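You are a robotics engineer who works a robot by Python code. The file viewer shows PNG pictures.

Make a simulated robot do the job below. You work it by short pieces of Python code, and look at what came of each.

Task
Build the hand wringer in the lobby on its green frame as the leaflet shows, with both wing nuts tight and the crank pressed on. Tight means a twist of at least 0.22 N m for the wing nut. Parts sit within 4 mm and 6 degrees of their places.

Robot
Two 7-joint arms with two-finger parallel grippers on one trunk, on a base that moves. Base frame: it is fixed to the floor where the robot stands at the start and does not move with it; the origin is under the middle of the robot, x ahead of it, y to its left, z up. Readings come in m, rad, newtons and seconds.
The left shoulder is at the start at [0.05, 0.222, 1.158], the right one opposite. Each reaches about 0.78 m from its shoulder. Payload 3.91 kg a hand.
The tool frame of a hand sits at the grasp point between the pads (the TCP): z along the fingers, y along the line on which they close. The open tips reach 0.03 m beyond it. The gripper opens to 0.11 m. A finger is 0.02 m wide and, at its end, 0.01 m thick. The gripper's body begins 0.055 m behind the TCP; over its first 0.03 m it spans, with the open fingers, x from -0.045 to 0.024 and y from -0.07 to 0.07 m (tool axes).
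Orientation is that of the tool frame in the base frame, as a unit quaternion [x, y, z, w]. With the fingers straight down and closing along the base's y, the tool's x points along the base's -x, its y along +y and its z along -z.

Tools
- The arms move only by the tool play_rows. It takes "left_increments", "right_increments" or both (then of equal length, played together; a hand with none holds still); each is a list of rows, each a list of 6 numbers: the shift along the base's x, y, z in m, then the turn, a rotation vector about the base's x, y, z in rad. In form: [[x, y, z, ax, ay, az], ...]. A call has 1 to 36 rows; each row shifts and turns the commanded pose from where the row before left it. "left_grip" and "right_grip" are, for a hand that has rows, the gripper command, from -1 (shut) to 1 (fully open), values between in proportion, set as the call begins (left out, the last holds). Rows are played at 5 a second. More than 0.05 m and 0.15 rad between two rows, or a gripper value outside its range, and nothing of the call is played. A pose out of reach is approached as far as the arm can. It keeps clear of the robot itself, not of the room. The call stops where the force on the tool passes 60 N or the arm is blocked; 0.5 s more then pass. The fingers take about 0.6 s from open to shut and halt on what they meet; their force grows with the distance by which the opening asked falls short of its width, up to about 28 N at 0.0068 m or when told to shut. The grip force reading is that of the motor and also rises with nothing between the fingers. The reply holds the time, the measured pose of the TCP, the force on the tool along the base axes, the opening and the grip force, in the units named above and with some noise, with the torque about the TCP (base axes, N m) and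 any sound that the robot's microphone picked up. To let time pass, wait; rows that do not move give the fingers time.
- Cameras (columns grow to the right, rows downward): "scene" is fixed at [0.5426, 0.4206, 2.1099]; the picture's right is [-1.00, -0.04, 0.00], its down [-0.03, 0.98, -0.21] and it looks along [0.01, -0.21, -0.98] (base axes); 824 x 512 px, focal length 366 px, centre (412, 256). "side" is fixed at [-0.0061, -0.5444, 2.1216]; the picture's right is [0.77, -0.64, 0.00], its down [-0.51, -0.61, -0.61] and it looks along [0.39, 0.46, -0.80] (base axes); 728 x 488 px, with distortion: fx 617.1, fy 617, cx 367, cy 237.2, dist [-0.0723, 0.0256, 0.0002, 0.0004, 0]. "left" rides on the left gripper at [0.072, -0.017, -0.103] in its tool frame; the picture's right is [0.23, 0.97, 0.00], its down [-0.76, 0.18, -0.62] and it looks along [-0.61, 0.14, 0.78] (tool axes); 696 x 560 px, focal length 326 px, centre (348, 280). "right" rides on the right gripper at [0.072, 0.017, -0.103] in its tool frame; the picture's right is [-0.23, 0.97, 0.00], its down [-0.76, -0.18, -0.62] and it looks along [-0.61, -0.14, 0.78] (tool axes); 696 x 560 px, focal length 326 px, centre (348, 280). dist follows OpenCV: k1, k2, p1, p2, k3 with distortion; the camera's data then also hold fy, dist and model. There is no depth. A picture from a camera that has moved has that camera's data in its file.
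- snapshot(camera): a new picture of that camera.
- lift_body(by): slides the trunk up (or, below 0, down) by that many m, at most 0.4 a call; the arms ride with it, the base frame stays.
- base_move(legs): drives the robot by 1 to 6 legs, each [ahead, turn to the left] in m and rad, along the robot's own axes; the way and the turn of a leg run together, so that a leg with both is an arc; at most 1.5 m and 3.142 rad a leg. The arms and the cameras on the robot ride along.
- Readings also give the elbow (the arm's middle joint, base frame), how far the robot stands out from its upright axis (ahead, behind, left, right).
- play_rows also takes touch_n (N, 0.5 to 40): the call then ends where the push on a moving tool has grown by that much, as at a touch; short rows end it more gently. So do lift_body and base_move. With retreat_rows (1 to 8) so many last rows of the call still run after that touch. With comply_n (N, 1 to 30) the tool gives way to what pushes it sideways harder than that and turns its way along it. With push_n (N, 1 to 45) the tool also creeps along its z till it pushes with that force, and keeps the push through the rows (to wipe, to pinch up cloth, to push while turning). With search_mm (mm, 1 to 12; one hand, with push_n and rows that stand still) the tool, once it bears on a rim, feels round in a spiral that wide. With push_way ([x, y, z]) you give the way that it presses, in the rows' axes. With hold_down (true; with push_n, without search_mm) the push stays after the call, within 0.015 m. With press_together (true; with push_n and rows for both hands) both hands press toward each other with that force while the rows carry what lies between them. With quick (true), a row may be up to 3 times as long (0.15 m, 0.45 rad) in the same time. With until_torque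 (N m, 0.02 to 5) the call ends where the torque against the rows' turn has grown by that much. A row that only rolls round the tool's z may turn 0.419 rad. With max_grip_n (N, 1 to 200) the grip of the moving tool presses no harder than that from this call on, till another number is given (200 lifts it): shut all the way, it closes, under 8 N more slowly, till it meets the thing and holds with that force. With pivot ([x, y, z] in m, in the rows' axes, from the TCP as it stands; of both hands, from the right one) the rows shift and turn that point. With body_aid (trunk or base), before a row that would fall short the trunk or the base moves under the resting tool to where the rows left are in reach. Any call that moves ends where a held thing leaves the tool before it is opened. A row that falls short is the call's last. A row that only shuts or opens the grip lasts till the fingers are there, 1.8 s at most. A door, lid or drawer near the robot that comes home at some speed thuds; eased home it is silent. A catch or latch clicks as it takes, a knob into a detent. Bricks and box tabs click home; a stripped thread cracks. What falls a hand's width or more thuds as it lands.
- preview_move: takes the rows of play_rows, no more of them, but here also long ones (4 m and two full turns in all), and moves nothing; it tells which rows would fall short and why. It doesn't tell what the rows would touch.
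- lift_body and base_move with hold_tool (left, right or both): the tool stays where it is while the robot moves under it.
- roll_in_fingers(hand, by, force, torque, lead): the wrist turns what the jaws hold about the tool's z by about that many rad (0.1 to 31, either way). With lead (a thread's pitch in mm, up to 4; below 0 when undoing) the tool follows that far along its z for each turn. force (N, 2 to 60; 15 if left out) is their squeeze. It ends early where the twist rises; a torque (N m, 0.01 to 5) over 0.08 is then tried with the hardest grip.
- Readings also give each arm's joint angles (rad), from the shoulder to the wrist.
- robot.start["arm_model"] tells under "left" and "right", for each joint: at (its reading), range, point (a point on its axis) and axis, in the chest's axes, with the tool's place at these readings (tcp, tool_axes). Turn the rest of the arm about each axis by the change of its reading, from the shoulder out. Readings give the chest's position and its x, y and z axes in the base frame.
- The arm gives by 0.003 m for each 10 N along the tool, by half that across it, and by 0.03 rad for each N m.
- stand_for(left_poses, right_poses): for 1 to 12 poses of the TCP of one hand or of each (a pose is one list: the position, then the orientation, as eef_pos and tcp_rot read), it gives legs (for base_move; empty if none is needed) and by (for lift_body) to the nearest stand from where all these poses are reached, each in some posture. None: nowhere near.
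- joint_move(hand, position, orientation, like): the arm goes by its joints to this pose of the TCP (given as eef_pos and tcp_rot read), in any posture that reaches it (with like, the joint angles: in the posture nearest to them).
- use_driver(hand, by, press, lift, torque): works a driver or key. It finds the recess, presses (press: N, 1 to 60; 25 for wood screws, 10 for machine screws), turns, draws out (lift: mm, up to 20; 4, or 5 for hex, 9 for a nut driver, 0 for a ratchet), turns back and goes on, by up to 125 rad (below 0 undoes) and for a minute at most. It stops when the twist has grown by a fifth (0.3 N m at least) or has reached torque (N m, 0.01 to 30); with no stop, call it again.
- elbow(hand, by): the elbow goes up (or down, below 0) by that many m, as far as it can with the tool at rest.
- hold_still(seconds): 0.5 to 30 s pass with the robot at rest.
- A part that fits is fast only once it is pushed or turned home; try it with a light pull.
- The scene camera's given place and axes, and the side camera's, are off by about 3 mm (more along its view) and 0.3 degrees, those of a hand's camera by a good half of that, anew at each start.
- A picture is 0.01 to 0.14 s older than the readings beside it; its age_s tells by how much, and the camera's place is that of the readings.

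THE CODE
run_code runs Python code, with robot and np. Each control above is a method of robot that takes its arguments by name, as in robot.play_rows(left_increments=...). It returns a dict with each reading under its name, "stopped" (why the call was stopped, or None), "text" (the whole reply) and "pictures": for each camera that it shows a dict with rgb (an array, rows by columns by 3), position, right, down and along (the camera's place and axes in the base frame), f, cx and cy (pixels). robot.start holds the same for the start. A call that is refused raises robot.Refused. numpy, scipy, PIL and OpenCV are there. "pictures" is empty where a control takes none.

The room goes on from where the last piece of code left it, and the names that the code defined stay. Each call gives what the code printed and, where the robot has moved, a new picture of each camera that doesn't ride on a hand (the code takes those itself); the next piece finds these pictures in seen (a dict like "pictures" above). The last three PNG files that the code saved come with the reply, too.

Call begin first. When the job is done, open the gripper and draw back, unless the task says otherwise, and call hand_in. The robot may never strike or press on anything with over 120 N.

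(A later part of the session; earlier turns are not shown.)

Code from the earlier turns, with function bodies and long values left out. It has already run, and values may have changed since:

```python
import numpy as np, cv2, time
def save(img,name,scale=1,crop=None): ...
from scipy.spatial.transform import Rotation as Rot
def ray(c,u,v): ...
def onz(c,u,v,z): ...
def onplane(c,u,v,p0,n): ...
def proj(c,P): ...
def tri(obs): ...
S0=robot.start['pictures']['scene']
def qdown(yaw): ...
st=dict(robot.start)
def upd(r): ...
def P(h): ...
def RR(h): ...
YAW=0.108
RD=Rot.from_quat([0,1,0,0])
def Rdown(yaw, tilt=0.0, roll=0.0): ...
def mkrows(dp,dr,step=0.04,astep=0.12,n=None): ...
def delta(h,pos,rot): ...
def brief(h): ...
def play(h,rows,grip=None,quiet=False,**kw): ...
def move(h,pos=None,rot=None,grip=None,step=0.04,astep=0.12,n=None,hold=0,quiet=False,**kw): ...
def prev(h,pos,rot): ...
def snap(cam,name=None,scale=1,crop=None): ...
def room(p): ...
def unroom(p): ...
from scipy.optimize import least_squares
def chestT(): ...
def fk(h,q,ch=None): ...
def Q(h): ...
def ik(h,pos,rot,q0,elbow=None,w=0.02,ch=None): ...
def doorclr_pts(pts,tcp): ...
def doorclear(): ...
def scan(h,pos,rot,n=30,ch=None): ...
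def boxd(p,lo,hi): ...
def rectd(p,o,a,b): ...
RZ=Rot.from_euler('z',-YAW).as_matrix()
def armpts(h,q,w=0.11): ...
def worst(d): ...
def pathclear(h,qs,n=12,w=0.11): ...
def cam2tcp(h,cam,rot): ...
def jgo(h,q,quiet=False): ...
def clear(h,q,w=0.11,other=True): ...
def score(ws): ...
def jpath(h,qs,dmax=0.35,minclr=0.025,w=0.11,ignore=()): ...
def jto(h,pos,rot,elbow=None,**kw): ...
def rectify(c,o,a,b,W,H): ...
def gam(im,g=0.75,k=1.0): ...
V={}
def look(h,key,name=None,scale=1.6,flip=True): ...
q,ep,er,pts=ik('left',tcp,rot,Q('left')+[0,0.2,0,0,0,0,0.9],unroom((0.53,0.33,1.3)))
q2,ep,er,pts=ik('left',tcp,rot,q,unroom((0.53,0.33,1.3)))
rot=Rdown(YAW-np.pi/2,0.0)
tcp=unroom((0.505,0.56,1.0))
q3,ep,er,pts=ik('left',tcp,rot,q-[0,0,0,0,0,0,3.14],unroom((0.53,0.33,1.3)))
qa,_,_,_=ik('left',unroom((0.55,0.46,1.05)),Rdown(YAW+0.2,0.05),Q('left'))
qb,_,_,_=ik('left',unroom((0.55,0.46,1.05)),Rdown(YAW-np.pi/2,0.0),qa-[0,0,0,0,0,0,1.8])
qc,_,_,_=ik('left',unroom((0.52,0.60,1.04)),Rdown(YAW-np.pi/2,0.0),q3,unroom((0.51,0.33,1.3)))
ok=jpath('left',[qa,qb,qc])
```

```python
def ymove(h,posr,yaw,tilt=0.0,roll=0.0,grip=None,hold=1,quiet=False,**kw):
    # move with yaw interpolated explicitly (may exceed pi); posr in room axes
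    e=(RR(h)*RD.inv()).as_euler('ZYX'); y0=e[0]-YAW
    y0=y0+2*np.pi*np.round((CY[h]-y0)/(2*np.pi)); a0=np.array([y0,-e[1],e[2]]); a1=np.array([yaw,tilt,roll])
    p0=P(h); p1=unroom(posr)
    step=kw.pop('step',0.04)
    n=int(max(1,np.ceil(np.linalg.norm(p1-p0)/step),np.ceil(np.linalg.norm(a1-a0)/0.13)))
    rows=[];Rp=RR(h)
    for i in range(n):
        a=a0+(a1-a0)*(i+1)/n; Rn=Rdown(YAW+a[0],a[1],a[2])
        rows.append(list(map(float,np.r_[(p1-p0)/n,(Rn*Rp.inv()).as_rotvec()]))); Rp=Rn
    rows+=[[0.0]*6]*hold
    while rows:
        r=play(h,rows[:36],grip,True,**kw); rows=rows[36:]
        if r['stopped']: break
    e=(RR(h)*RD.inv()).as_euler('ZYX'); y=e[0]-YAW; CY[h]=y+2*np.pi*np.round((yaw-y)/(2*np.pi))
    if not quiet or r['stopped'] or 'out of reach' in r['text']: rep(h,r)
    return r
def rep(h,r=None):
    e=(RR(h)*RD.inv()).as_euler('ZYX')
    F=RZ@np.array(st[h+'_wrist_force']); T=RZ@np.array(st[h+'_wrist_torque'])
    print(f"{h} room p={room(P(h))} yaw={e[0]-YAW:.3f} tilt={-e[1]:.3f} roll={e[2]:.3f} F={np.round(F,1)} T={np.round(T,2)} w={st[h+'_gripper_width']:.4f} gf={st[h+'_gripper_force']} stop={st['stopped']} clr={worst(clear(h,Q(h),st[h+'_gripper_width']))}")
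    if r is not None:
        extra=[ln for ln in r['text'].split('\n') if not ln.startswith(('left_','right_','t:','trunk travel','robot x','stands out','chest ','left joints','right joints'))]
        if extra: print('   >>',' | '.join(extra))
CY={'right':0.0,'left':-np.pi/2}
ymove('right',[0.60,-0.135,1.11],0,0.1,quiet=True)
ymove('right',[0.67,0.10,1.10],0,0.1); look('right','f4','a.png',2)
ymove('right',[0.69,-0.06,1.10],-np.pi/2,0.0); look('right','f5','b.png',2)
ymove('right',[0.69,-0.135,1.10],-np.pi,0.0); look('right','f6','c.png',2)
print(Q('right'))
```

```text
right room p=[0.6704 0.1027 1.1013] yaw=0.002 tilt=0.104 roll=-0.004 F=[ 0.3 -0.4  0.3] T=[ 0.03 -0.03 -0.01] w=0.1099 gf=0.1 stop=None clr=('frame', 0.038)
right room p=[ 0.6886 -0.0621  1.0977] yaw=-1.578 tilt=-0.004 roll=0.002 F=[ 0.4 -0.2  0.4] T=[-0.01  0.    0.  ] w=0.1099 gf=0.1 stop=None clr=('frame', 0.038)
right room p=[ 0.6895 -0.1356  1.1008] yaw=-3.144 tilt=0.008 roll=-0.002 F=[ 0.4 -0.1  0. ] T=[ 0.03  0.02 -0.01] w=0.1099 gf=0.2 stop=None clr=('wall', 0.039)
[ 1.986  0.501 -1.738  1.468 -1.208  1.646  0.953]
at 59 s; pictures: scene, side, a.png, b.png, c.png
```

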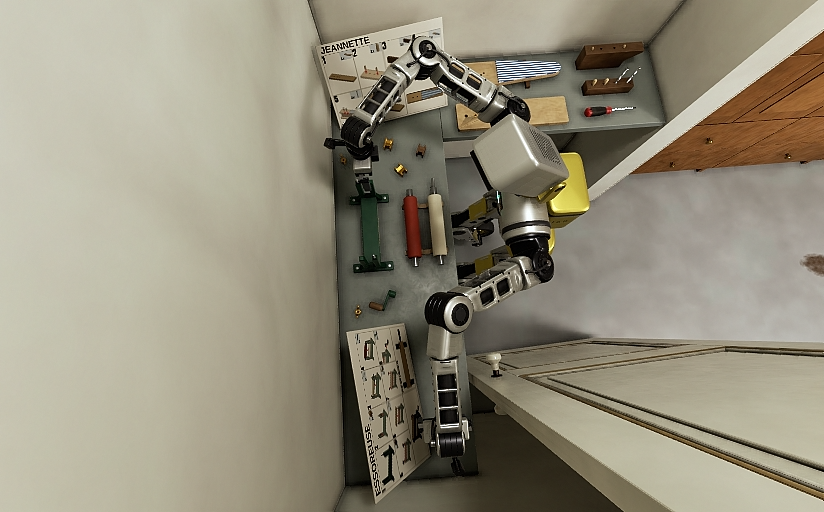

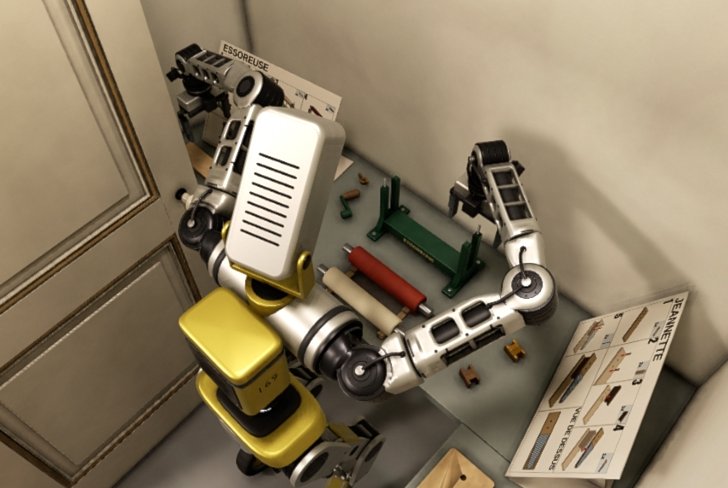

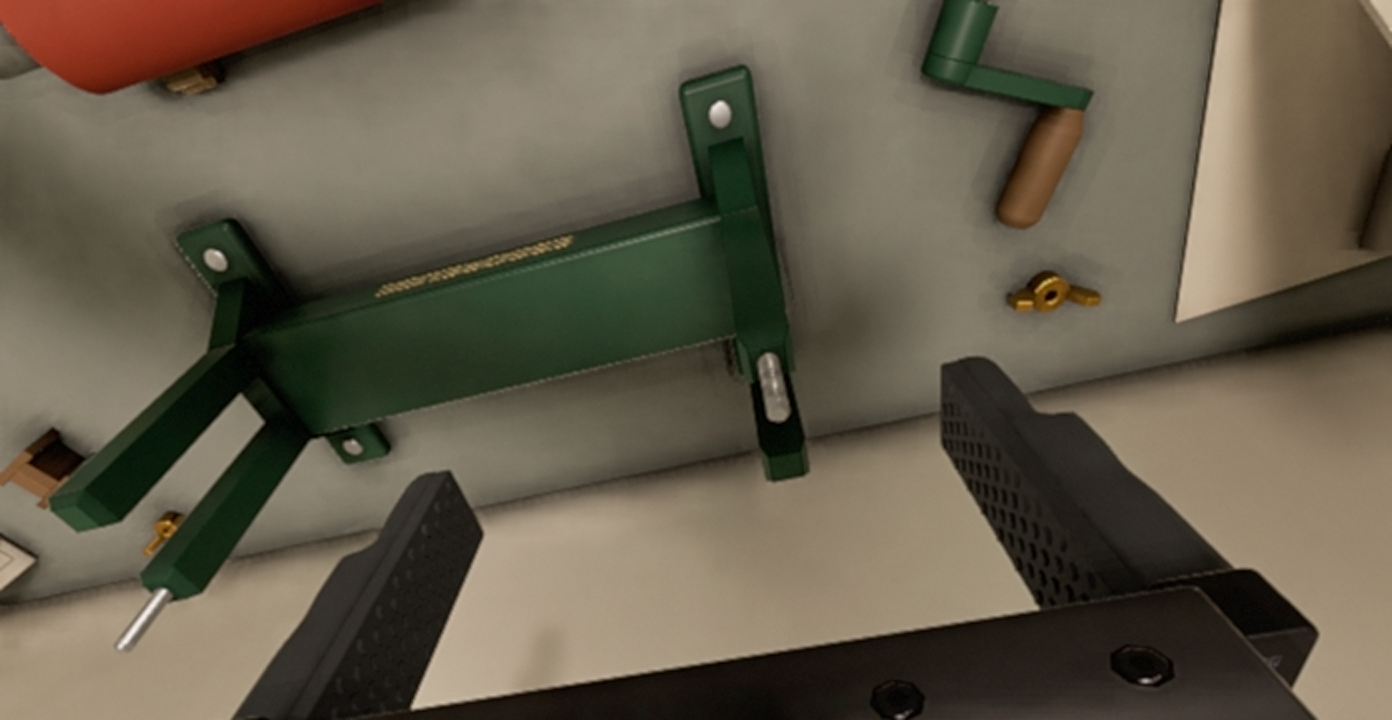

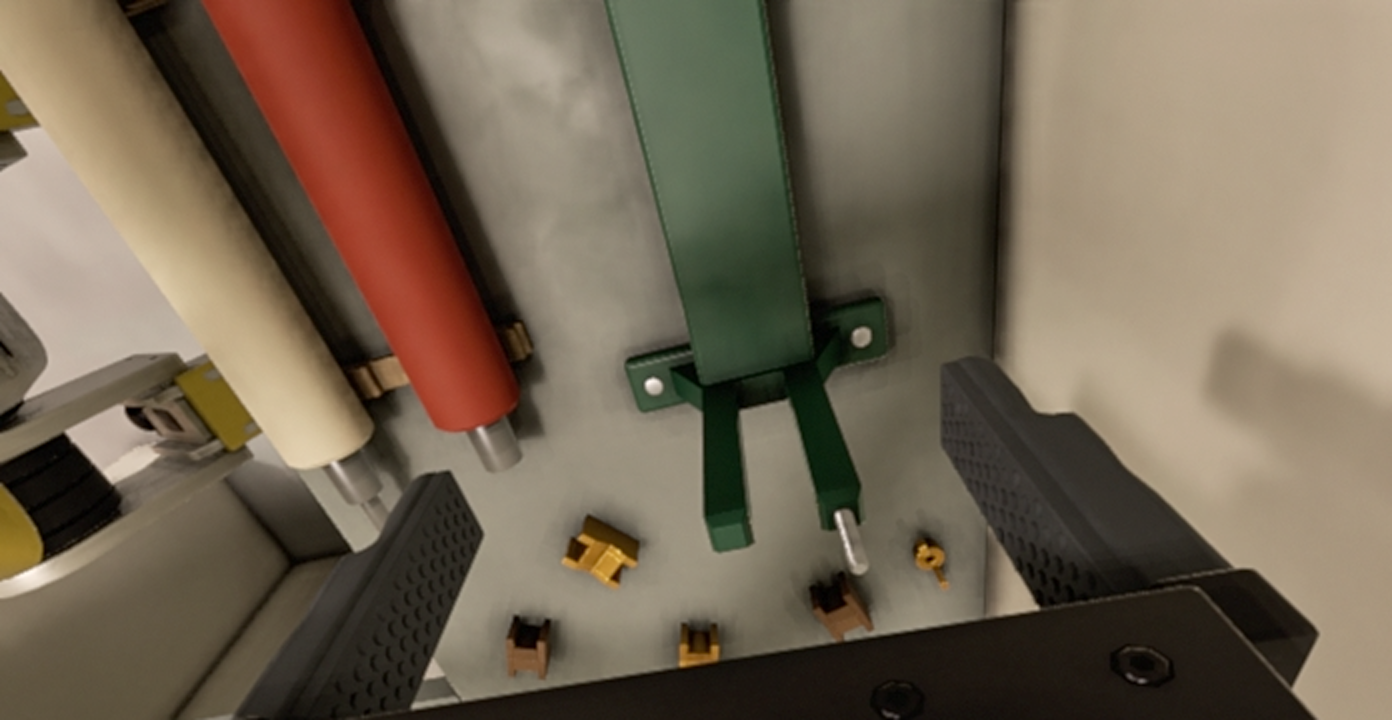

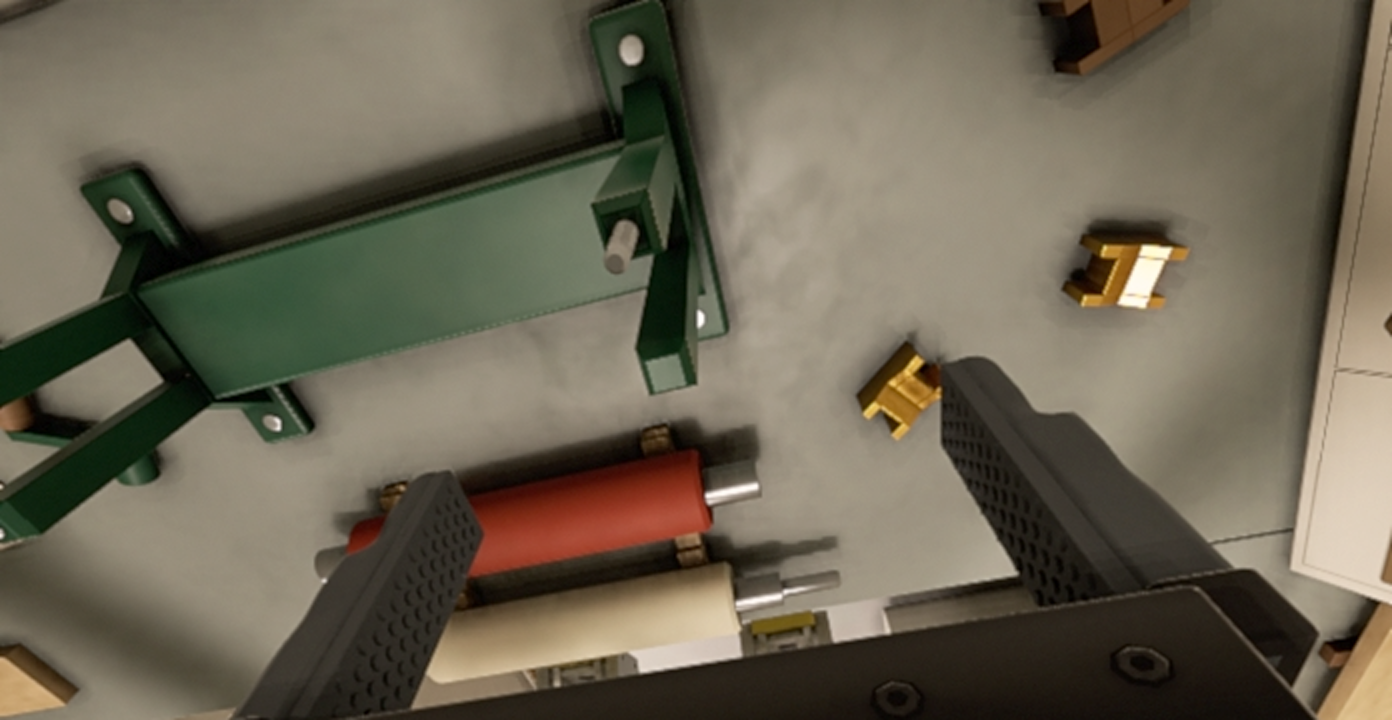

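```python
def blob(c,u,v,r=9):
    im=c['rgb'].astype(float); x0,y0=int(u-r),int(v-r); x0=max(x0,0); y0=max(y0,0)
    sub=im[y0:y0+2*r+1,x0:x0+2*r+1]; g=sub[...,0]
    bg=np.percentile(g,25); 
    up=cv2.resize(g,None,fx=8,fy=8,interpolation=cv2.INTER_CUBIC)
    pk=g[int(v)-y0-1:int(v)-y0+2,int(u)-x0-1:int(u)-x0+2].mean()
    th=bg+0.42*(min(pk,170)-bg)
    n,lab=cv2.connectedComponents((up>th).astype(np.uint8)); k=lab[int((v-y0)*8),int((u-x0)*8)]
    ys,xs=np.nonzero(lab==k)
    return x0+(xs.mean()+.5)/8,y0+(ys.mean()+.5)/8,len(xs)/64
OB={'RF':{'b1':(1161,487),'f1':(924,274),'f2':(693,142),'f3':(711,248),'f4':(215,259),'f5':(654,386)},
'RB':{'b2':(1204,403),'f1':(800,450),'f4':(352,446),'f5':(862,336),'f6':(631,50)},
'LF':{'f1':(1237,424),'f4':(720,114),'f6':(272,423)},
'LB':{'f2':(1243,264),'f6':(120,211)}}
obs={}
for k,d in OB.items():
    obs[k]={}
    for vk,(u,v) in d.items():
        b=blob(V[vk],u/2,v/2,10); print(k,vk,np.round([b[0]-u/2,b[1]-v/2,b[2]],1))
        obs[k][vk]=(b[0],b[1]) if np.hypot(b[0]-u/2,b[1]-v/2)<1.0 else (u/2,v/2)
obs['nutR']={k:(u/2,v/2) for k,(u,v) in {'b2':(757,555),'f1':(512,408),'f2':(494,484),'f3':(508,520),'f5':(930,557)}.items()}
obs['studR']={k:(u/2,v/2) for k,(u,v) in {'f2':(753,509),'f4':(124,646),'f5':(859,566),'f6':(616,262)}.items()}
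obs['postRF']={k:(u/2,v/2) for k,(u,v) in {'f2':(721,348),'f4':(72,514),'f5':(731,538),'f6':(667,374)}.items()}
CAL={'right':np.zeros(6),'left':np.zeros(6)}
def corr(c,x):
    R=c['R'].as_matrix(); dR=R@Rot.from_rotvec(x[3:]).as_matrix()@R.T
    d=dict(c); d['position']=np.array(c['position'])+R@x[:3]
    for k in('right','down','along'): d[k]=dR@np.array(c[k])
    return d
def bundle(obs,x0=np.zeros(6)):
    keys=list(obs); P0=np.array([tri([(V[vk],*uv) for vk,uv in obs[k].items()])[0] for k in keys])
    vks=sorted({vk for k in keys for vk in obs[k]})
    def f(z):
        x=z[:6]; Ps=z[6:6+3*len(keys)].reshape(-1,3); dv=z[6+3*len(keys):].reshape(-1,6); e=[x[:3]/0.002,x[3:]/0.004,(dv[:,:3]/0.0003).ravel(),(dv[:,3:]/0.0008).ravel()]
        cs={vk:corr(V[vk],x+dv[i]) for i,vk in enumerate(vks)}
        for k,Pp in zip(keys,Ps):
            for vk,uv in obs[k].items(): e.append((proj(cs[vk],Pp)-uv)/0.4)
        return np.concatenate(e)
    s=least_squares(f,np.r_[x0,P0.ravel(),np.zeros(6*len(vks))],x_scale=1e-3)
    cov=np.linalg.inv(s.jac.T@s.jac)
    return s.x[:6],dict(zip(keys,s.x[6:6+3*len(keys)].reshape(-1,3))),np.sqrt(np.diag(cov))[:6],s.fun[6+6*len(vks):]*0.4
x,PT,sd,res=bundle(obs); print(x*1000,sd*1000,res.std(),np.abs(res).max())
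for k in PT: print(k,room(PT[k]),tri([(corr(V[vk],x),*uv) for vk,uv in obs[k].items()])[1])
```

```text
RF b1 [ 1.  -0.6 85.9]
RF f1 [ 0.6  0.3 83.8]
RF f2 [  0.1   0.  105.1]
RF f3 [  0.3   0.2 120.3]
RF f4 [ 0.2  0.3 92.8]
RF f5 [-0.1  0.1 64.3]
RB b2 [  0.3   0.4 161.1]
RB f1 [ 0.6  0.1 50.8]
RB f4 [ 0.5  0.7 52.9]
RB f5 [-0.1  0.5 81. ]
RB f6 [  0.1   0.3 142. ]
LF f1 [ 0.   0.4 40.5]
LF f4 [  0.   -0.1 110. ]
LF f6 [ 0.5  0.1 60.2]
LB f2 [ 0.2  0.  95.1]
LB f6 [  0.3   0.  104.3]
[ 1.1354  0.0176  0.7535  0.4133 -2.8673 -2.3611] [0.3674 0.2985 1.2778 0.7677 1.2052 1.2852] 0.37030779180707263 1.178561387464356
RF [ 0.6507 -0.1272  0.863 ] [[-0.7, -0.3], [-0.1, 0.4], [-0.4, 1.0], [2.3, -0.9], [-1.2, -0.8], [0.6, 0.6]]
RB [ 0.7631 -0.1259  0.863 ] [[-0.4, -0.5], [0.1, 0.3], [-0.5, -0.5], [0.5, 0.3], [-0.7, -0.5]]
LF [0.6483 0.1227 0.8631] [[-0.0, 0.2], [-0.4, -0.7], [-0.4, -0.3]]
LB [0.7607 0.1249 0.8616] [[-0.0, 0.0], [-0.0, 0.0]]
nutR [ 0.7965 -0.2863  0.8593] [[-0.9, -0.9], [0.4, 0.4], [0.0, 0.3], [0.7, -0.4], [0.3, 0.6]]
studR [ 0.7268 -0.1264  1.0409] [[-0.0, 0.9], [-1.3, -0.6], [0.2, -0.6], [-0.5, -0.3]]
postRF [ 0.6864 -0.1271  1.0135] [[-0.4, -0.6], [0.6, 0.7], [-0.4, 0.1], [-0.1, -0.2]]
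at 59 s; pictures: none, as the robot has not moved
```

```python
CAL['right']=x.copy()
def C(k): 
    c=V[k]; return corr(c,CAL[c.get('hand','right')])
V['bar1']['hand']='left'
YAW0=YAW
FY=YAW+0.0103
FO=unroom([0.7057,-0.0015,0.0])
RF_=Rot.from_euler('z',FY).as_matrix()
def fr(p): return (np.array(p,float)-FO)@RF_
def unfr(p): return FO+np.array(p,float)@RF_.T
for k in PT: print(k,fr(PT[k]))
def ortho(c,o,a,b,ra,rb,s=8000,grid=0.01,g=0.7):
    # plane through o (frame axes), image right = a, image down = b ; ranges ra, rb in m
    o=np.array(o,float);a=np.array(a,float);b=np.array(b,float)
    W=int(round((ra[1]-ra[0])*s));H=int(round((rb[1]-rb[0])*s))
    im=gam(rectify(c,unfr(o+a*ra[0]+b*rb[0]),unfr(o+a*ra[1]+b*rb[0]),unfr(o+a*ra[0]+b*rb[1]),W,H),g).copy()
    if grid:
        ov=im.copy()
        for t in np.arange(np.ceil(ra[0]/grid-1e-6),np.floor(ra[1]/grid+1e-6)+1)*grid:
            X=int(round((t-ra[0])*s)); cv2.line(ov,(X,0),(X,H),(0,255,255),1); cv2.putText(im,f"{t*1000:.0f}",(X+2,12),0,0.4,(0,0,255),1);cv2.putText(ov,f"{t*1000:.0f}",(X+2,12),0,0.4,(0,0,255),1)
        for t in np.arange(np.ceil(rb[0]/grid-1e-6),np.floor(rb[1]/grid+1e-6)+1)*grid:
            Y=int(round((t-rb[0])*s)); cv2.line(ov,(0,Y),(W,Y),(0,255,255),1); cv2.putText(im,f"{t*1000:.0f}",(2,Y-2),0,0.4,(0,0,255),1);cv2.putText(ov,f"{t*1000:.0f}",(2,Y-2),0,0.4,(0,0,255),1)
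        im=(0.65*im+0.35*ov).astype(np.uint8)
    return im
def hcat(ims):
    H=max(i.shape[0] for i in ims); return np.hstack([np.pad(i,((0,H-i.shape[0]),(0,6),(0,0))) for i in ims])
a=ortho(C('f5'),(0,-0.117,0),(1,0,0),(0,0,-1),(-0.05,0.05),(-1.05,-0.87),5000,g=0.55)
b=ortho(C('f4'),(0,-0.117,0),(1,0,0),(0,0,-1),(-0.05,0.05),(-1.05,-0.87),5000,g=0.55)
save(hcat([a,b]),'a.png')
ims=[ortho(C(k),(0,0,1.0135),(1,0,0),(0,-1,0),(-0.04,0.04),(0.105,0.145),8000) for k in('f2','f6','f5','f4')]
save(np.vstack([hcat(ims[:2]),hcat(ims[2:])]),'b.png')
print(fr(onz(C('b2'),222,46,0.875)),fr(onz(C('b1'),336,108,0.875)),fr(onz(C('f3'),185,75,0.875)),fr(onz(C('b2'),325,228,0.875)))
```

```text
RF [-0.0563 -0.1251  0.863 ]
RB [ 0.0561 -0.125   0.863 ]
LF [-0.0561  0.1248  0.8631]
LB [0.0563 0.1258 0.8616]
nutR [ 0.0879 -0.2857  0.8593]
studR [ 0.0198 -0.1251  1.0409]
postRF [-0.0206 -0.1254  1.0135]
[-0.0832 -0.3332  0.875 ] [-0.205  -0.2962  0.875 ] [-0.1268 -0.2238  0.875 ] [ 0.0255 -0.3121  0.875 ]
at 59 s; pictures: a.png, b.png
```

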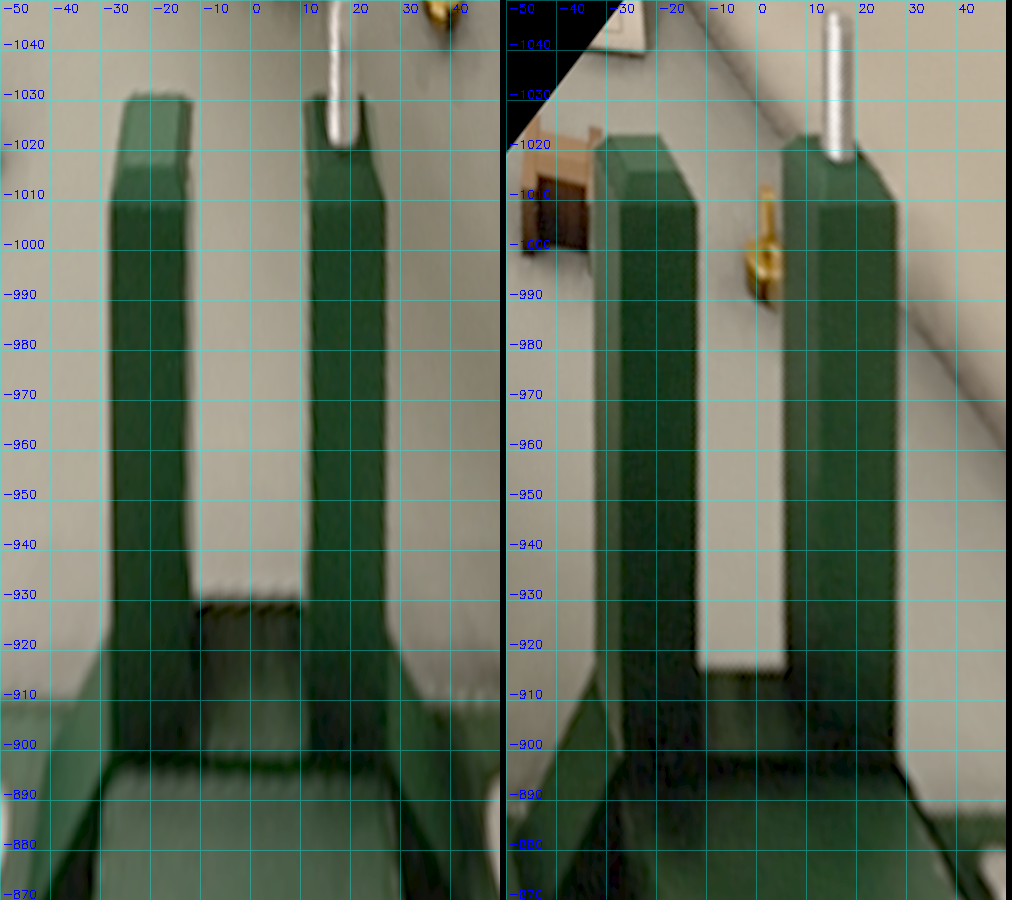

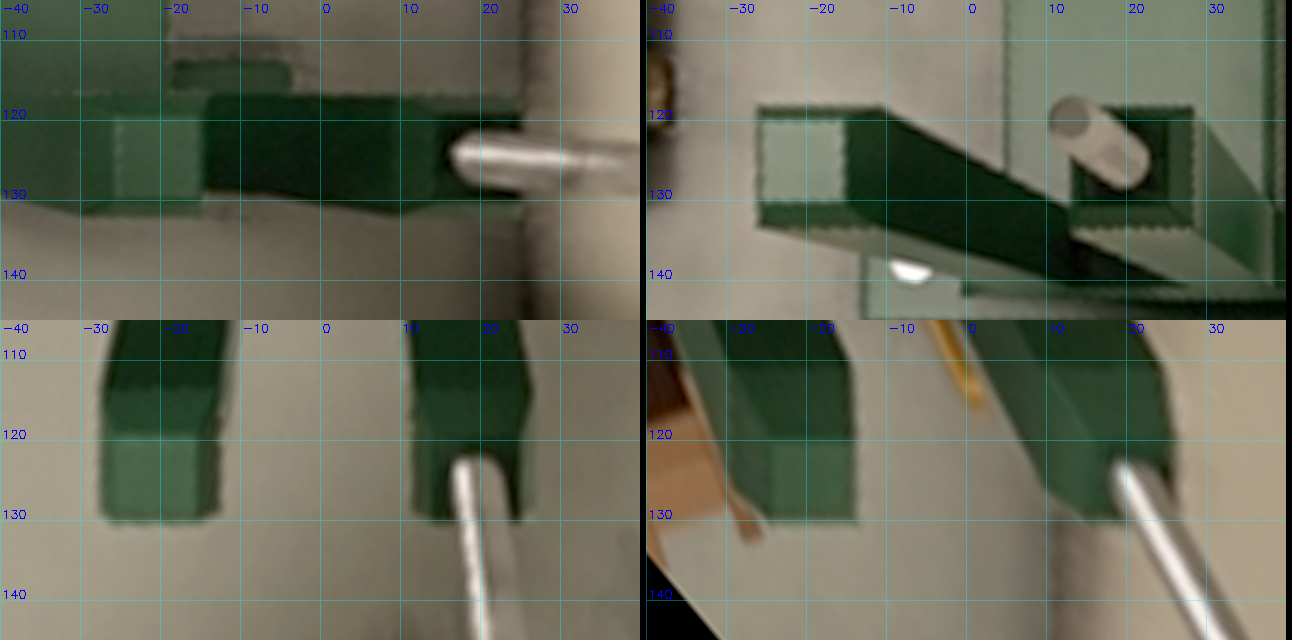

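```python
def T(d): 
    Pp,e=tri([(C(k),u/2,v/2) for k,(u,v) in d.items()]); return fr(Pp),e
print('brassB top corner',T({'b2':(345,19),'b1':(610,518),'f2':(167,168),'f3':(112,312),'f6':(1189,246)}))
print('brassB top corner2',T({'b2':(530,165),'b1':(704,571),'f2':(291,241),'f3':(258,365),'f6':(1081,305)}))
print('brassB bottom',T({'b1':(616,490),'f3':(134,272)}))
print('brownB top',T({'b2':(576,457),'f1':(424,266),'f2':(348,412),'f3':(355,487)}))
print('brownB bottom',T({'b2':(673,366),'f1':(524,240),'f2':(413,357),'f3':(410,428)}))
ims=[ortho(C(k),(0,0,0.875),(1,0,0),(0,-1,0),(cx-0.03,cx+0.03),(-cy-0.03,-cy+0.03),7000) for k,cx,cy in(('b2',-0.083,-0.333),('f2',-0.083,-0.333),('f6',-0.083,-0.333),('f3',-0.127,-0.224),('b1',-0.205,-0.296),('b2',0.0255,-0.312))]
save(np.vstack([hcat(ims[:3]),hcat(ims[3:])]),'b.png')
cs=[snap('right') for i in range(5)]
print(np.array([np.r_[c['position'],c['along'],c['age_s']] for c in cs]))
```

```text
brassB top corner (array([-0.0952, -0.3596,  0.8601]), [[-0.0, 21.4], [-6.3, -0.3], [4.8, 9.8], [6.7, -2.7], [-9.9, 17.4]])
brassB top corner2 (array([-0.0726, -0.3106,  0.8874]), [[4.0, -21.4], [7.9, 2.3], [-9.9, -7.6], [-0.4, 1.4], [8.0, -15.0]])
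brassB bottom (array([-0.1031, -0.3492,  0.8535]), [[-0.0, -0.3], [0.2, 0.4]])
brownB top (array([ 0.0195, -0.3375,  0.8728]), [[-0.8, -2.0], [-0.3, -0.7], [-0.2, 0.6], [1.4, 0.8]])
brownB bottom (array([ 0.0051, -0.3   ,  0.8514]), [[-0.9, -0.8], [0.6, 2.2], [-1.4, 0.3], [0.7, -1.3]])
[[ 0.7743 -0.0715  1.2033 -0.6236  0.0802 -0.7777  0.023 ]
 [ 0.7743 -0.0715  1.2033 -0.6236  0.0802 -0.7777  0.023 ]
 [ 0.7743 -0.0715  1.2033 -0.6236  0.0802 -0.7777  0.023 ]
 [ 0.7743 -0.0715  1.2033 -0.6236  0.0802 -0.7777  0.023 ]
 [ 0.7743 -0.0715  1.2033 -0.6236  0.0802 -0.7777  0.023 ]]
at 59 s; pictures: b.png
```

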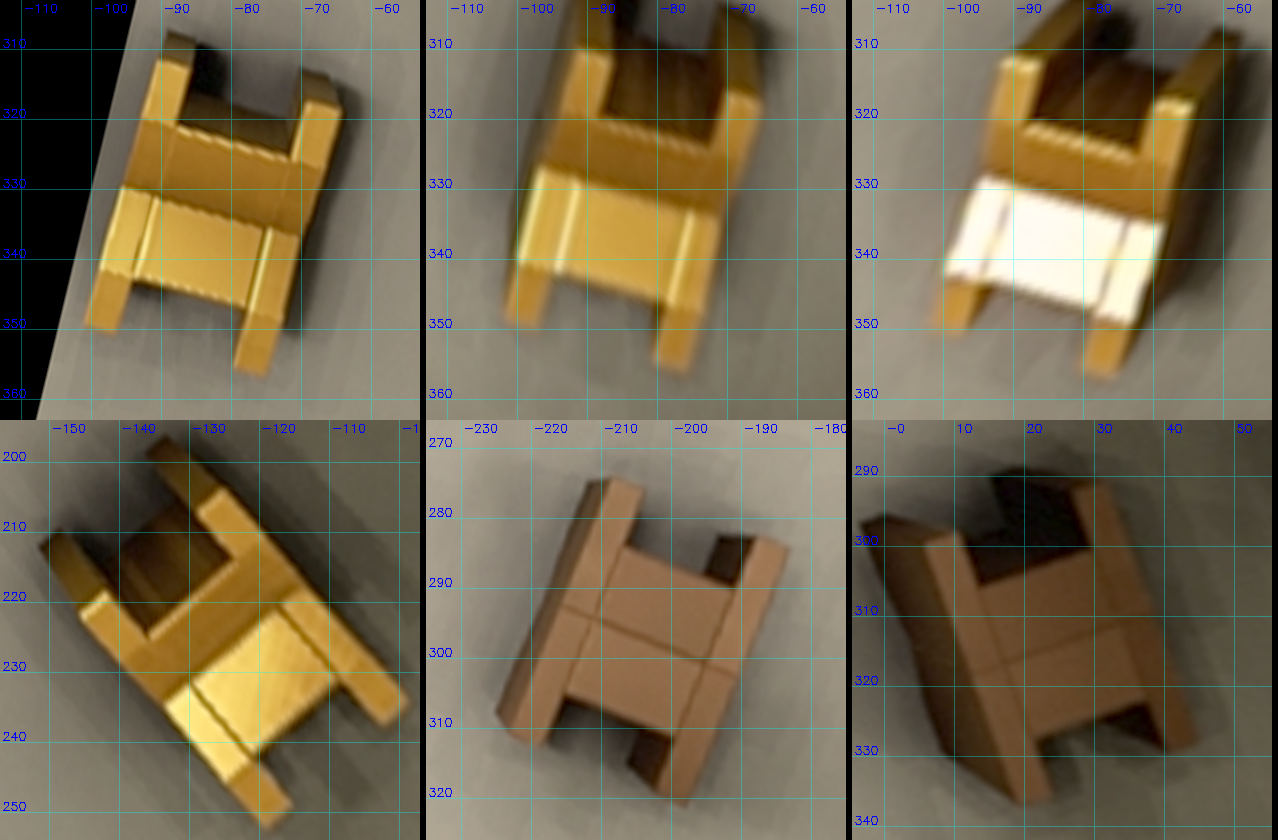

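```python
def ang(h):
    e=(RR(h)*RD.inv()).as_euler('ZYX'); y=e[0]-FY; y+=2*np.pi*np.round((CY[h]-y)/(2*np.pi)); return np.array([y,-e[1],e[2]])
def Fw(h): return np.array(st[h+'_wrist_force'])@RF_
def Tw(h): return np.array(st[h+'_wrist_torque'])@RF_
def rep(h,r=None):
    print(f"{h} fr p={fr(P(h))} ang={np.round(ang(h),3)} F={np.round(Fw(h),1)} T={np.round(Tw(h),2)} w={st[h+'_gripper_width']:.4f} gf={st[h+'_gripper_force']} stop={st['stopped']} clr={worst(clear(h,Q(h),st[h+'_gripper_width']))}")
    if r is not None:
        extra=[ln for ln in r['text'].split('\n') if not ln.startswith(('left_','right_','t:','trunk travel','robot x','stands out','chest ','left joints','right joints'))]
        if extra: print('   >>',' | '.join(extra))
def RFr(yaw,tilt=0,roll=0): return Rdown(FY+yaw,tilt,roll)
def g(h,pos=None,yaw=None,tilt=None,roll=0.0,grip=None,hold=1,quiet=False,step=0.04,astep=0.13,off=None,**kw):
    # pos in frame axes: of the TCP, or of the tool point off
    a0=ang(h); a1=np.array([a0[0] if yaw is None else yaw,a0[1] if tilt is None else tilt,roll])
    off=np.zeros(3) if off is None else np.array(off,float)
    p0=P(h)+RR(h).apply(off); p1=p0 if pos is None else unfr(pos)
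    n=int(max(1,np.ceil(np.linalg.norm(p1-p0)/step),np.ceil(np.linalg.norm(a1-a0)/astep)))
    rows=[];Rp=RR(h);pp=P(h)
    for i in range(n):
        s=(i+1)/n; Rn=RFr(*(a0+(a1-a0)*s)); pn=p0+(p1-p0)*s-Rn.apply(off)
        rows.append(list(map(float,np.r_[pn-pp,(Rn*Rp.inv()).as_rotvec()]))); Rp=Rn; pp=pn
    rows+=[[0.0]*6]*hold
    while rows:
        r=play(h,rows[:36],grip,True,**kw); rows=rows[36:]
        if r['stopped']: break
    CY[h]=a1[0] if not r['stopped'] else (a0[0]+a1[0])/2; CY[h]=ang(h)[0]
    if not quiet or r['stopped'] or 'out of reach' in r['text']: rep(h,r)
    return r
def settle(n=3):
    acc={}
    for i in range(n):
        r=upd(robot.hold_still(seconds=0.5))
        for h in('left','right'):
            acc.setdefault(h,[]).append((P(h),RR(h).as_quat(),st[h+'_wrist_force'],st[h+'_wrist_torque']))
    for h,a in acc.items():
        st[h+'_eef_pos']=np.mean([x[0] for x in a],0); st[h+'_tcp_rot']=Rot.from_quat([x[1] for x in a]).mean().as_quat()
        st[h+'_wrist_force']=np.mean([x[2] for x in a],0); st[h+'_wrist_torque']=np.mean([x[3] for x in a],0)
    return acc
def fine(h,pos,yaw,tilt=0.0,roll=0.0,off=None,tol=0.0004,atol=0.004,it=4,quiet=False):
    o=np.zeros(3) if off is None else np.array(off,float)
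    for i in range(it+1):
        settle(2)
        e=np.array(pos)-fr(P(h)+RR(h).apply(o)); ea=(RFr(yaw,tilt,roll)*RR(h).inv()).magnitude()
        if (np.abs(e).max()<tol and ea<atol) or i==it: break
        g(h,pos,yaw,tilt,roll,off=off,quiet=True)
    if not quiet: print('fine',i,np.round(e*1000,2),round(ea,4))
def rel(h,d,n=1,hold=0,grip=None,quiet=False,**kw):
    dp=RF_@np.array(d,float)
    r=play(h,[list(map(float,np.r_[dp/n,0,0,0]))]*n+[[0.0]*6]*hold,grip,True,**kw)
    if not quiet or r['stopped']: rep(h,r)
    return r
def wid(w): return float(np.clip(2*w/0.11-1,-1,1))
def gripto(h,v,n=3,quiet=False,**kw):
    r=play(h,[[0.0]*6]*n,v,True,**kw)
    if not quiet: rep(h,r)
    return r
g('right',[-0.03,-0.23,1.10],-2.4,0,quiet=True)
g('right',[-0.01,-0.235,0.92],-2.4,0,grip=-1)
a=settle(5)['right']; print(np.array([x[0] for x in a]))
fine('right',[-0.01,-0.235,0.895],-2.4)
r=rel('right',[0,0,-0.025],n=12,touch_n=3); settle(2); rep('right')
rel('right',[0,0,0.03],hold=1)
```

```text
right fr p=[-0.0106 -0.2334  0.917 ] ang=[-2.395  0.004 -0.002] F=[ 0.5 -1.3  0.6] T=[ 0.02 -0.01  0.  ] w=0.0001 gf=21.7 stop=None clr=('frame', 0.021)
[[ 0.7186 -0.1583  0.9168]
 [ 0.7186 -0.1584  0.9169]
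 [ 0.7187 -0.1584  0.9169]
 [ 0.7187 -0.1584  0.9169]
 [ 0.7187 -0.1584  0.9169]]
fine 4 [0.38 1.05 0.4 ] 0.0089
right fr p=[-0.0109 -0.2341  0.88  ] ang=[-2.393 -0.005  0.003] F=[0.1 0.2 0.3] T=[ 0.01 -0.01 -0.02] w=0.0001 gf=22.1 stop=stopped in row 9 (right hand): the force on the tool changed by as much as was asked; the commanded pose now lies on the row's line, as far along as the tool got clr=('table', -0.007)
   >> stopped in row 9 (right hand): the force on the tool changed by as much as was asked; the commanded pose now lies on the row's line, as far along as the tool got
right fr p=[-0.0109 -0.2342  0.88  ] ang=[-2.393 -0.005  0.003] F=[ 0.5 -0.1  0.3] T=[-0.    0.02  0.01] w=0.0001 gf=21.8 stop=None clr=('table', -0.007)
right fr p=[-0.0104 -0.2362  0.9105] ang=[-2.395 -0.008  0.002] F=[ 0.2 -0.9  0.1] T=[0.01 0.01 0.  ] w=0.0001 gf=21.8 stop=None clr=('table', 0.023)
at 76 s; pictures: scene, side
```

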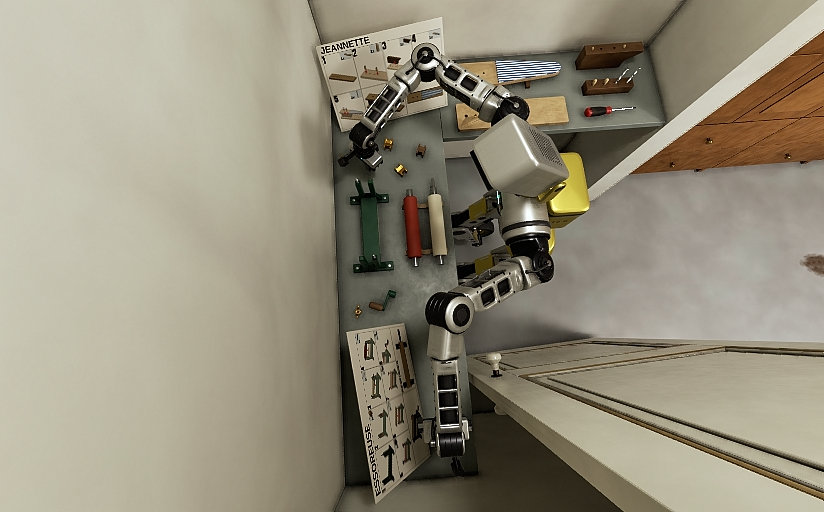

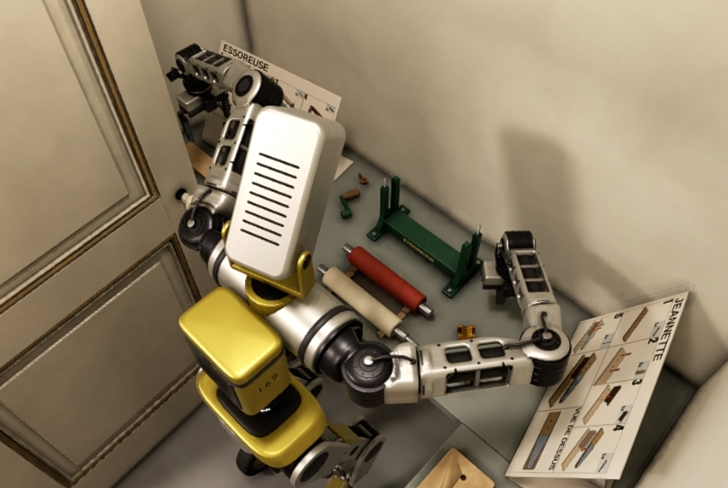

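```python
rel('right',[0,0,0.02],hold=1,quiet=True); settle(2)
def pose6(h): return np.r_[fr(P(h))*1000,ang(h)*1000]
p0=pose6('right')
for d in [(0,0,0),(0,0,0),(0,.5,0),(0,.5,0),(0,.5,0),(0,-.5,0),(0,-.5,0),(0,-.5,0),(.5,0,0),(.5,0,0),(.5,0,0),(-.5,0,0),(-.5,0,0),(-.5,0,0),(0,0,-2),(0,0,-2),(0,0,2),(0,0,2)]:
    rel('right',np.array(d)/1000,hold=1,quiet=True); a=pose6('right')-p0; settle(1); print(d,np.round(a,1),np.round(pose6('right')-p0,1),np.round(st['chest position'],4))
```

```text
(0, 0, 0) [ 0.   0.  -0.1  0.   0.   0. ] [ 0.   0.  -0.1  0.   0.   0. ] [0.2085 0.0117 1.1565]
(0, 0, 0) [ 0.   0.  -0.1  0.   0.   0. ] [ 0.   0.  -0.1  0.   0.   0. ] [0.2085 0.0117 1.1565]
(0, 0.5, 0) [ 0.   0.  -0.1  0.   0.   0. ] [ 0.   0.  -0.1  0.   0.   0. ] [0.2085 0.0117 1.1565]
(0, 0.5, 0) [ 0.2  1.2 -0.2  0.   0.   0. ] [ 0.2  1.2 -0.4  0.   0.   0. ] [0.2085 0.0117 1.1565]
(0, 0.5, 0) [ 0.5  1.8 -0.6  0.   0.   0. ] [ 0.5  1.9 -0.7  0.   0.   0. ] [0.2085 0.0117 1.1565]
(0, -0.5, 0) [ 0.5 -0.3  1.   0.   0.   0. ] [ 0.4 -0.3  1.1  0.   0.   0. ] [0.2085 0.0117 1.1565]
(0, -0.5, 0) [ 0.5 -0.3  1.1  0.   0.   0. ] [ 0.5 -0.2  1.1  0.   0.   0. ] [0.2085 0.0117 1.1565]
(0, -0.5, 0) [ 0.  -0.7  0.9  0.   0.   0. ] [ 0.  -0.7  0.9  0.   0.   0. ] [0.2085 0.0117 1.1565]
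(0.5, 0, 0) [ 1.9 -1.1 -2.4  0.   0.   0. ] [ 1.8 -1.  -2.4  0.   0.   0. ] [0.2085 0.0117 1.1565]
(0.5, 0, 0) [ 1.8 -1.  -2.4  0.   0.   0. ] [ 1.8 -1.1 -2.2  0.   0.   0. ] [0.2085 0.0117 1.1565]
(0.5, 0, 0) [ 1.8 -1.1 -2.2  0.   0.   0. ] [ 1.8 -1.1 -2.2  0.   0.   0. ] [0.2085 0.0117 1.1565]
(-0.5, 0, 0) [ 1.8 -1.1 -2.2  0.   0.   0. ] [ 1.8 -1.  -2.2  0.   0.   0. ] [0.2085 0.0117 1.1565]
(-0.5, 0, 0) [ 0.6 -1.8 -2.1  0.   0.   0. ] [ 0.7 -1.7 -2.1  0.   0.   0. ] [0.2085 0.0117 1.1565]
(-0.5, 0, 0) [ 0.6 -0.3 -1.4  0.   0.   0. ] [ 0.7 -0.5 -1.1  0.   0.   0. ] [0.2085 0.0117 1.1565]
(0, 0, -2) [-1.7  0.6 -3.7  0.   0.   0. ] [-1.7  0.7 -3.7  0.   0.   0. ] [0.2085 0.0117 1.1565]
(0, 0, -2) [-1.4  1.1 -6.   0.   0.   0. ] [-1.5  1.  -6.1  0.   0.   0. ] [0.2085 0.0117 1.1565]
(0, 0, 2) [-0.6  0.5 -4.6  0.   0.   0. ] [-0.5  0.5 -4.5  0.   0.   0. ] [0.2085 0.0117 1.1565]
(0, 0, 2) [-0.1 -0.4 -3.1  0.   0.   0. ] [ 0.  -0.5 -3.1  0.   0.   0. ] [0.2085 0.0117 1.1565]
at 97 s; pictures: scene, side
```

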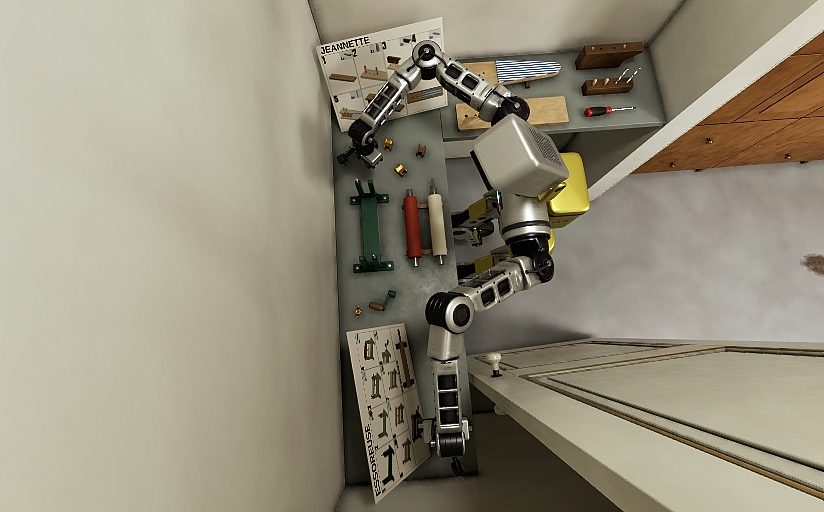

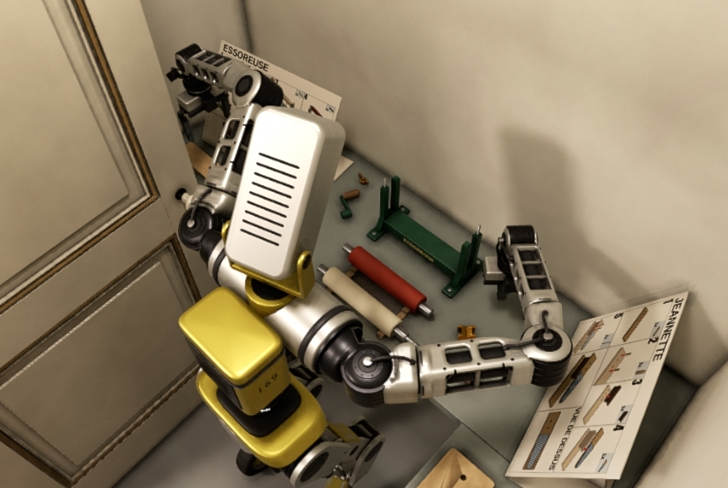

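```python
def look(h,key,name=None,scale=2,wait=True):
    if wait: settle(1)
    c=snap(h); c['tcp']=P(h); c['R']=RR(h); c['hand']=h; V[key]=c
    if name: save(gam(c['rgb'][:360],0.8),name,scale)
    return C(key)
def fine(h,pos,yaw,tilt=0.0,roll=0.0,off=None,tol=0.0007,atol=0.007,it=8,quiet=False,gain=0.6):
    o=np.zeros(3) if off is None else np.array(off,float)
    for i in range(it+1):
        e=np.array(pos)-fr(P(h)+RR(h).apply(o)); dr=(RFr(yaw,tilt,roll)*RR(h).inv()).as_rotvec(); ea=np.linalg.norm(dr)
        if (np.abs(e[:2]).max()<tol and abs(e[2])<2*tol and ea<atol) or i==it: break
        if ea<atol: dr=dr*0
        dp=RF_@e*gain-np.cross(dr*gain,RR(h).apply(o))
        play(h,mkrows(dp,dr*gain)+[[0.0]*6],None,True)
    if not quiet: print('fine',i,np.round(e*1000,2),round(ea,4))
def Hshape(cx,cy,a,z,L=0.04,W=0.027,core=0.023,gr=0.017):
    pts=np.array([(-L/2,-W/2),(L/2,-W/2),(L/2,-gr/2),(core/2,-gr/2),(core/2,gr/2),(L/2,gr/2),(L/2,W/2),(-L/2,W/2),(-L/2,gr/2),(-core/2,gr/2),(-core/2,-gr/2),(-L/2,-gr/2),(-L/2,-W/2)])
    c,s=np.cos(a),np.sin(a); return np.c_[cx+c*pts[:,0]-s*pts[:,1],cy+s*pts[:,0]+c*pts[:,1],np.full(len(pts),z)]
def overlay(c,polys,name=None,scale=4,pad=50,g_=0.7,crop=None,cols=None):
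    uvs=[proj(c,unfr(p)) for p in polys]; al=np.vstack(uvs)
    x0,y0=np.maximum(al.min(0)-pad,0).astype(int); x1,y1=np.minimum(al.max(0)+pad,c['rgb'].shape[1::-1]).astype(int)
    if crop: x0,y0,x1,y1=crop
    im=cv2.resize(gam(c['rgb'][y0:y1,x0:x1],g_),None,fx=scale,fy=scale,interpolation=cv2.INTER_CUBIC)
    for i,uv in enumerate(uvs):
        cv2.polylines(im,[np.round(((uv-[x0,y0])*scale-0.5)*16).astype(np.int32)],False,(0,255,255) if cols is None else cols[i],1,cv2.LINE_AA,4)
    if name: save(im,name)
    return im
BA=(-0.1221,-0.2282,-0.86)
g('right',[-0.06,-0.235,0.97],-1.8,0,grip=wid(0.055),quiet=True)
g('right',[BA[0],BA[1],0.93],BA[2],0)
c=look('right','pA')
overlay(c,[Hshape(*BA,0.875),Hshape(*BA,0.850)],'a.png',5,60,cols=[(0,255,255),(255,0,255)]);
```

```text
right fr p=[-0.1233 -0.2255  0.9318] ang=[-0.855  0.003 -0.001] F=[0.1 0.2 0. ] T=[0.   0.   0.03] w=0.0545 gf=0.0 stop=None clr=('frame', 0.041)
at 101 s; pictures: scene, side, a.png
```

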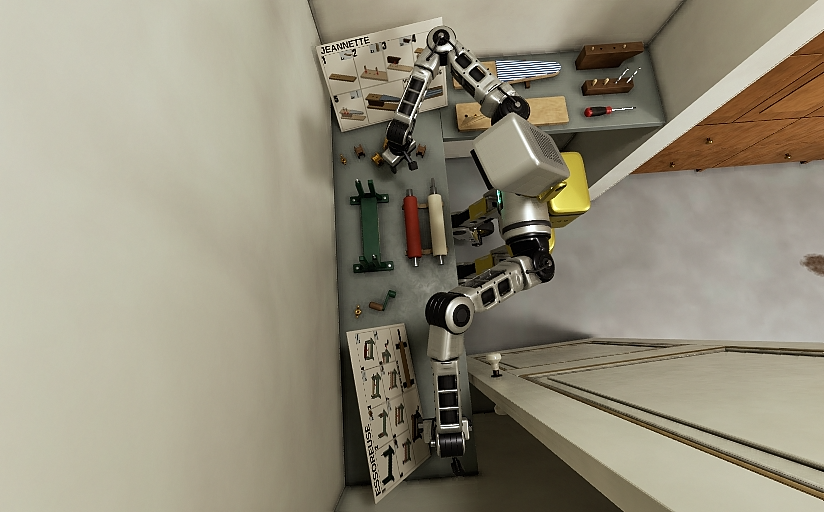

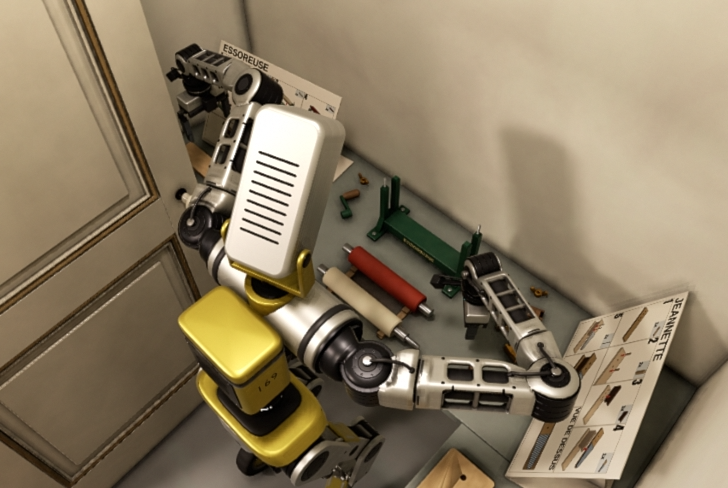

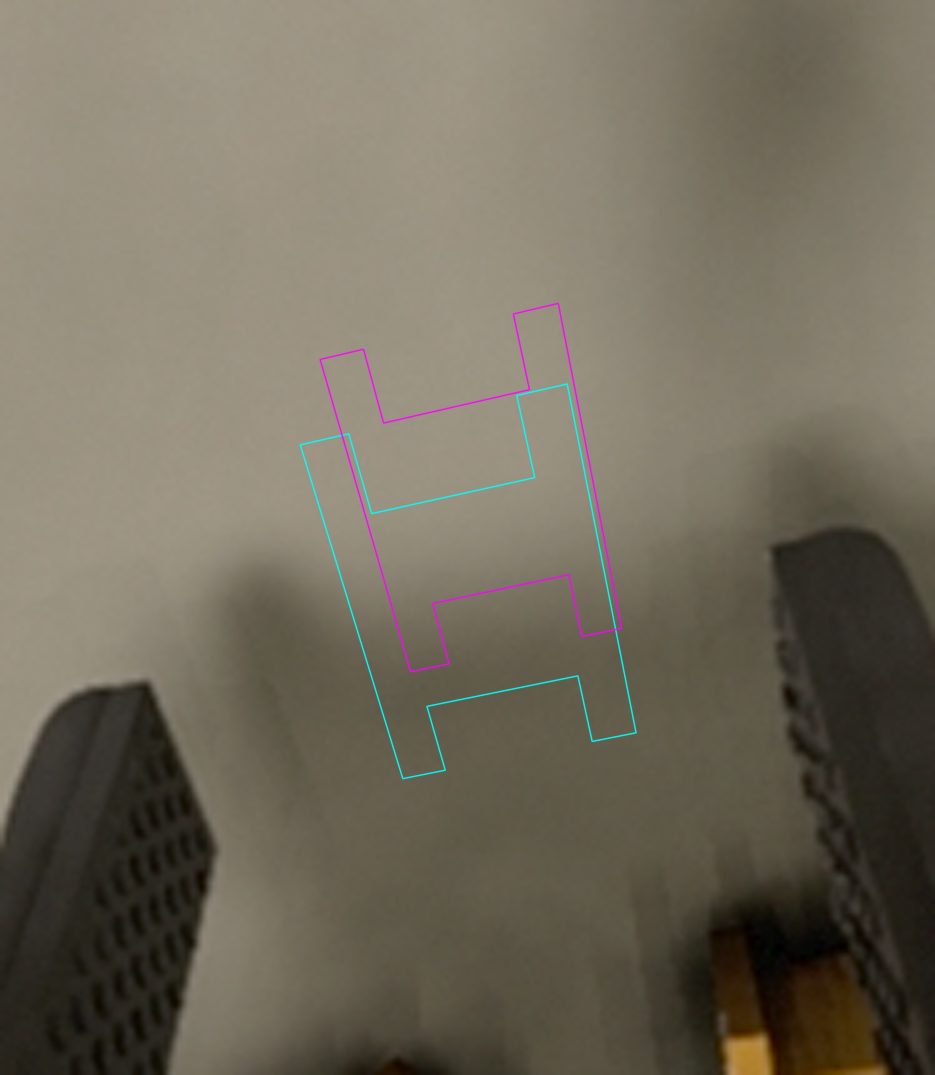

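```python
save(gam(V['pA']['rgb'],0.8),'a.png',1.6)
save(hcat([S0['rgb'][120:210,330:450],seen['scene']['rgb'][120:210,330:450]]),'b.png',5)
print(fr(onz(seen['scene'],378,159,0.87)),fr(onz(S0,401,170,0.87)),fr(onz(S0,388,144,0.87)))
print(st['text'])
```

```text
[-0.0449 -0.2821  0.87  ] [-0.126  -0.2315  0.87  ] [-0.0858 -0.3395  0.87  ]
t: 100.9
left_eef_pos: [0.4519, 0.6544, 1.0379]
left_tcp_rot: [0.667, 0.745, 0.0, 0.0]
left_wrist_force: [-0.5, -1.1, 0.6]
left_mean force: [-0.41, -0.02, 0.2]
left_wrist_torque: [0.0, 0.01, 0.04]
left_gripper_width: 0.1103
left_gripper_force: 0.2
left_joint angles: [2.089, 0.307, 1.808, 1.398, 0.995, 1.304, 0.003]
left_elbow: [0.4649, 0.3733, 1.2932]
right_eef_pos: [0.606, -0.1639, 0.932]
right_tcp_rot: [0.361, 0.932, -0.002, 0.001]
right_wrist_force: [0.4, -0.2, 0.4]
right_mean force: [0.2, -0.21, -0.06]
right_wrist_torque: [0.01, 0.02, -0.01]
right_gripper_width: 0.0545
right_gripper_force: 0.1
right_joint angles: [1.67, 0.991, -1.829, 2.089, -1.613, 1.395, -1.197]
right_elbow: [0.4878, -0.4222, 1.1759]
trunk travel left (down, up): [-0.399, 0.084]
robot x, y, heading: [0.211, 0.007, 0.109]
stands out: [0.435, 0.293, 0.712, 0.526]
chest position: [0.2095, 0.0127, 1.16]
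chest axes: [[0.994, 0.1094, 0.0], [-0.1094, 0.994, 0.0], [0.0, 0.0, 1.0]]
at 101 s; pictures: a.png, b.png
```

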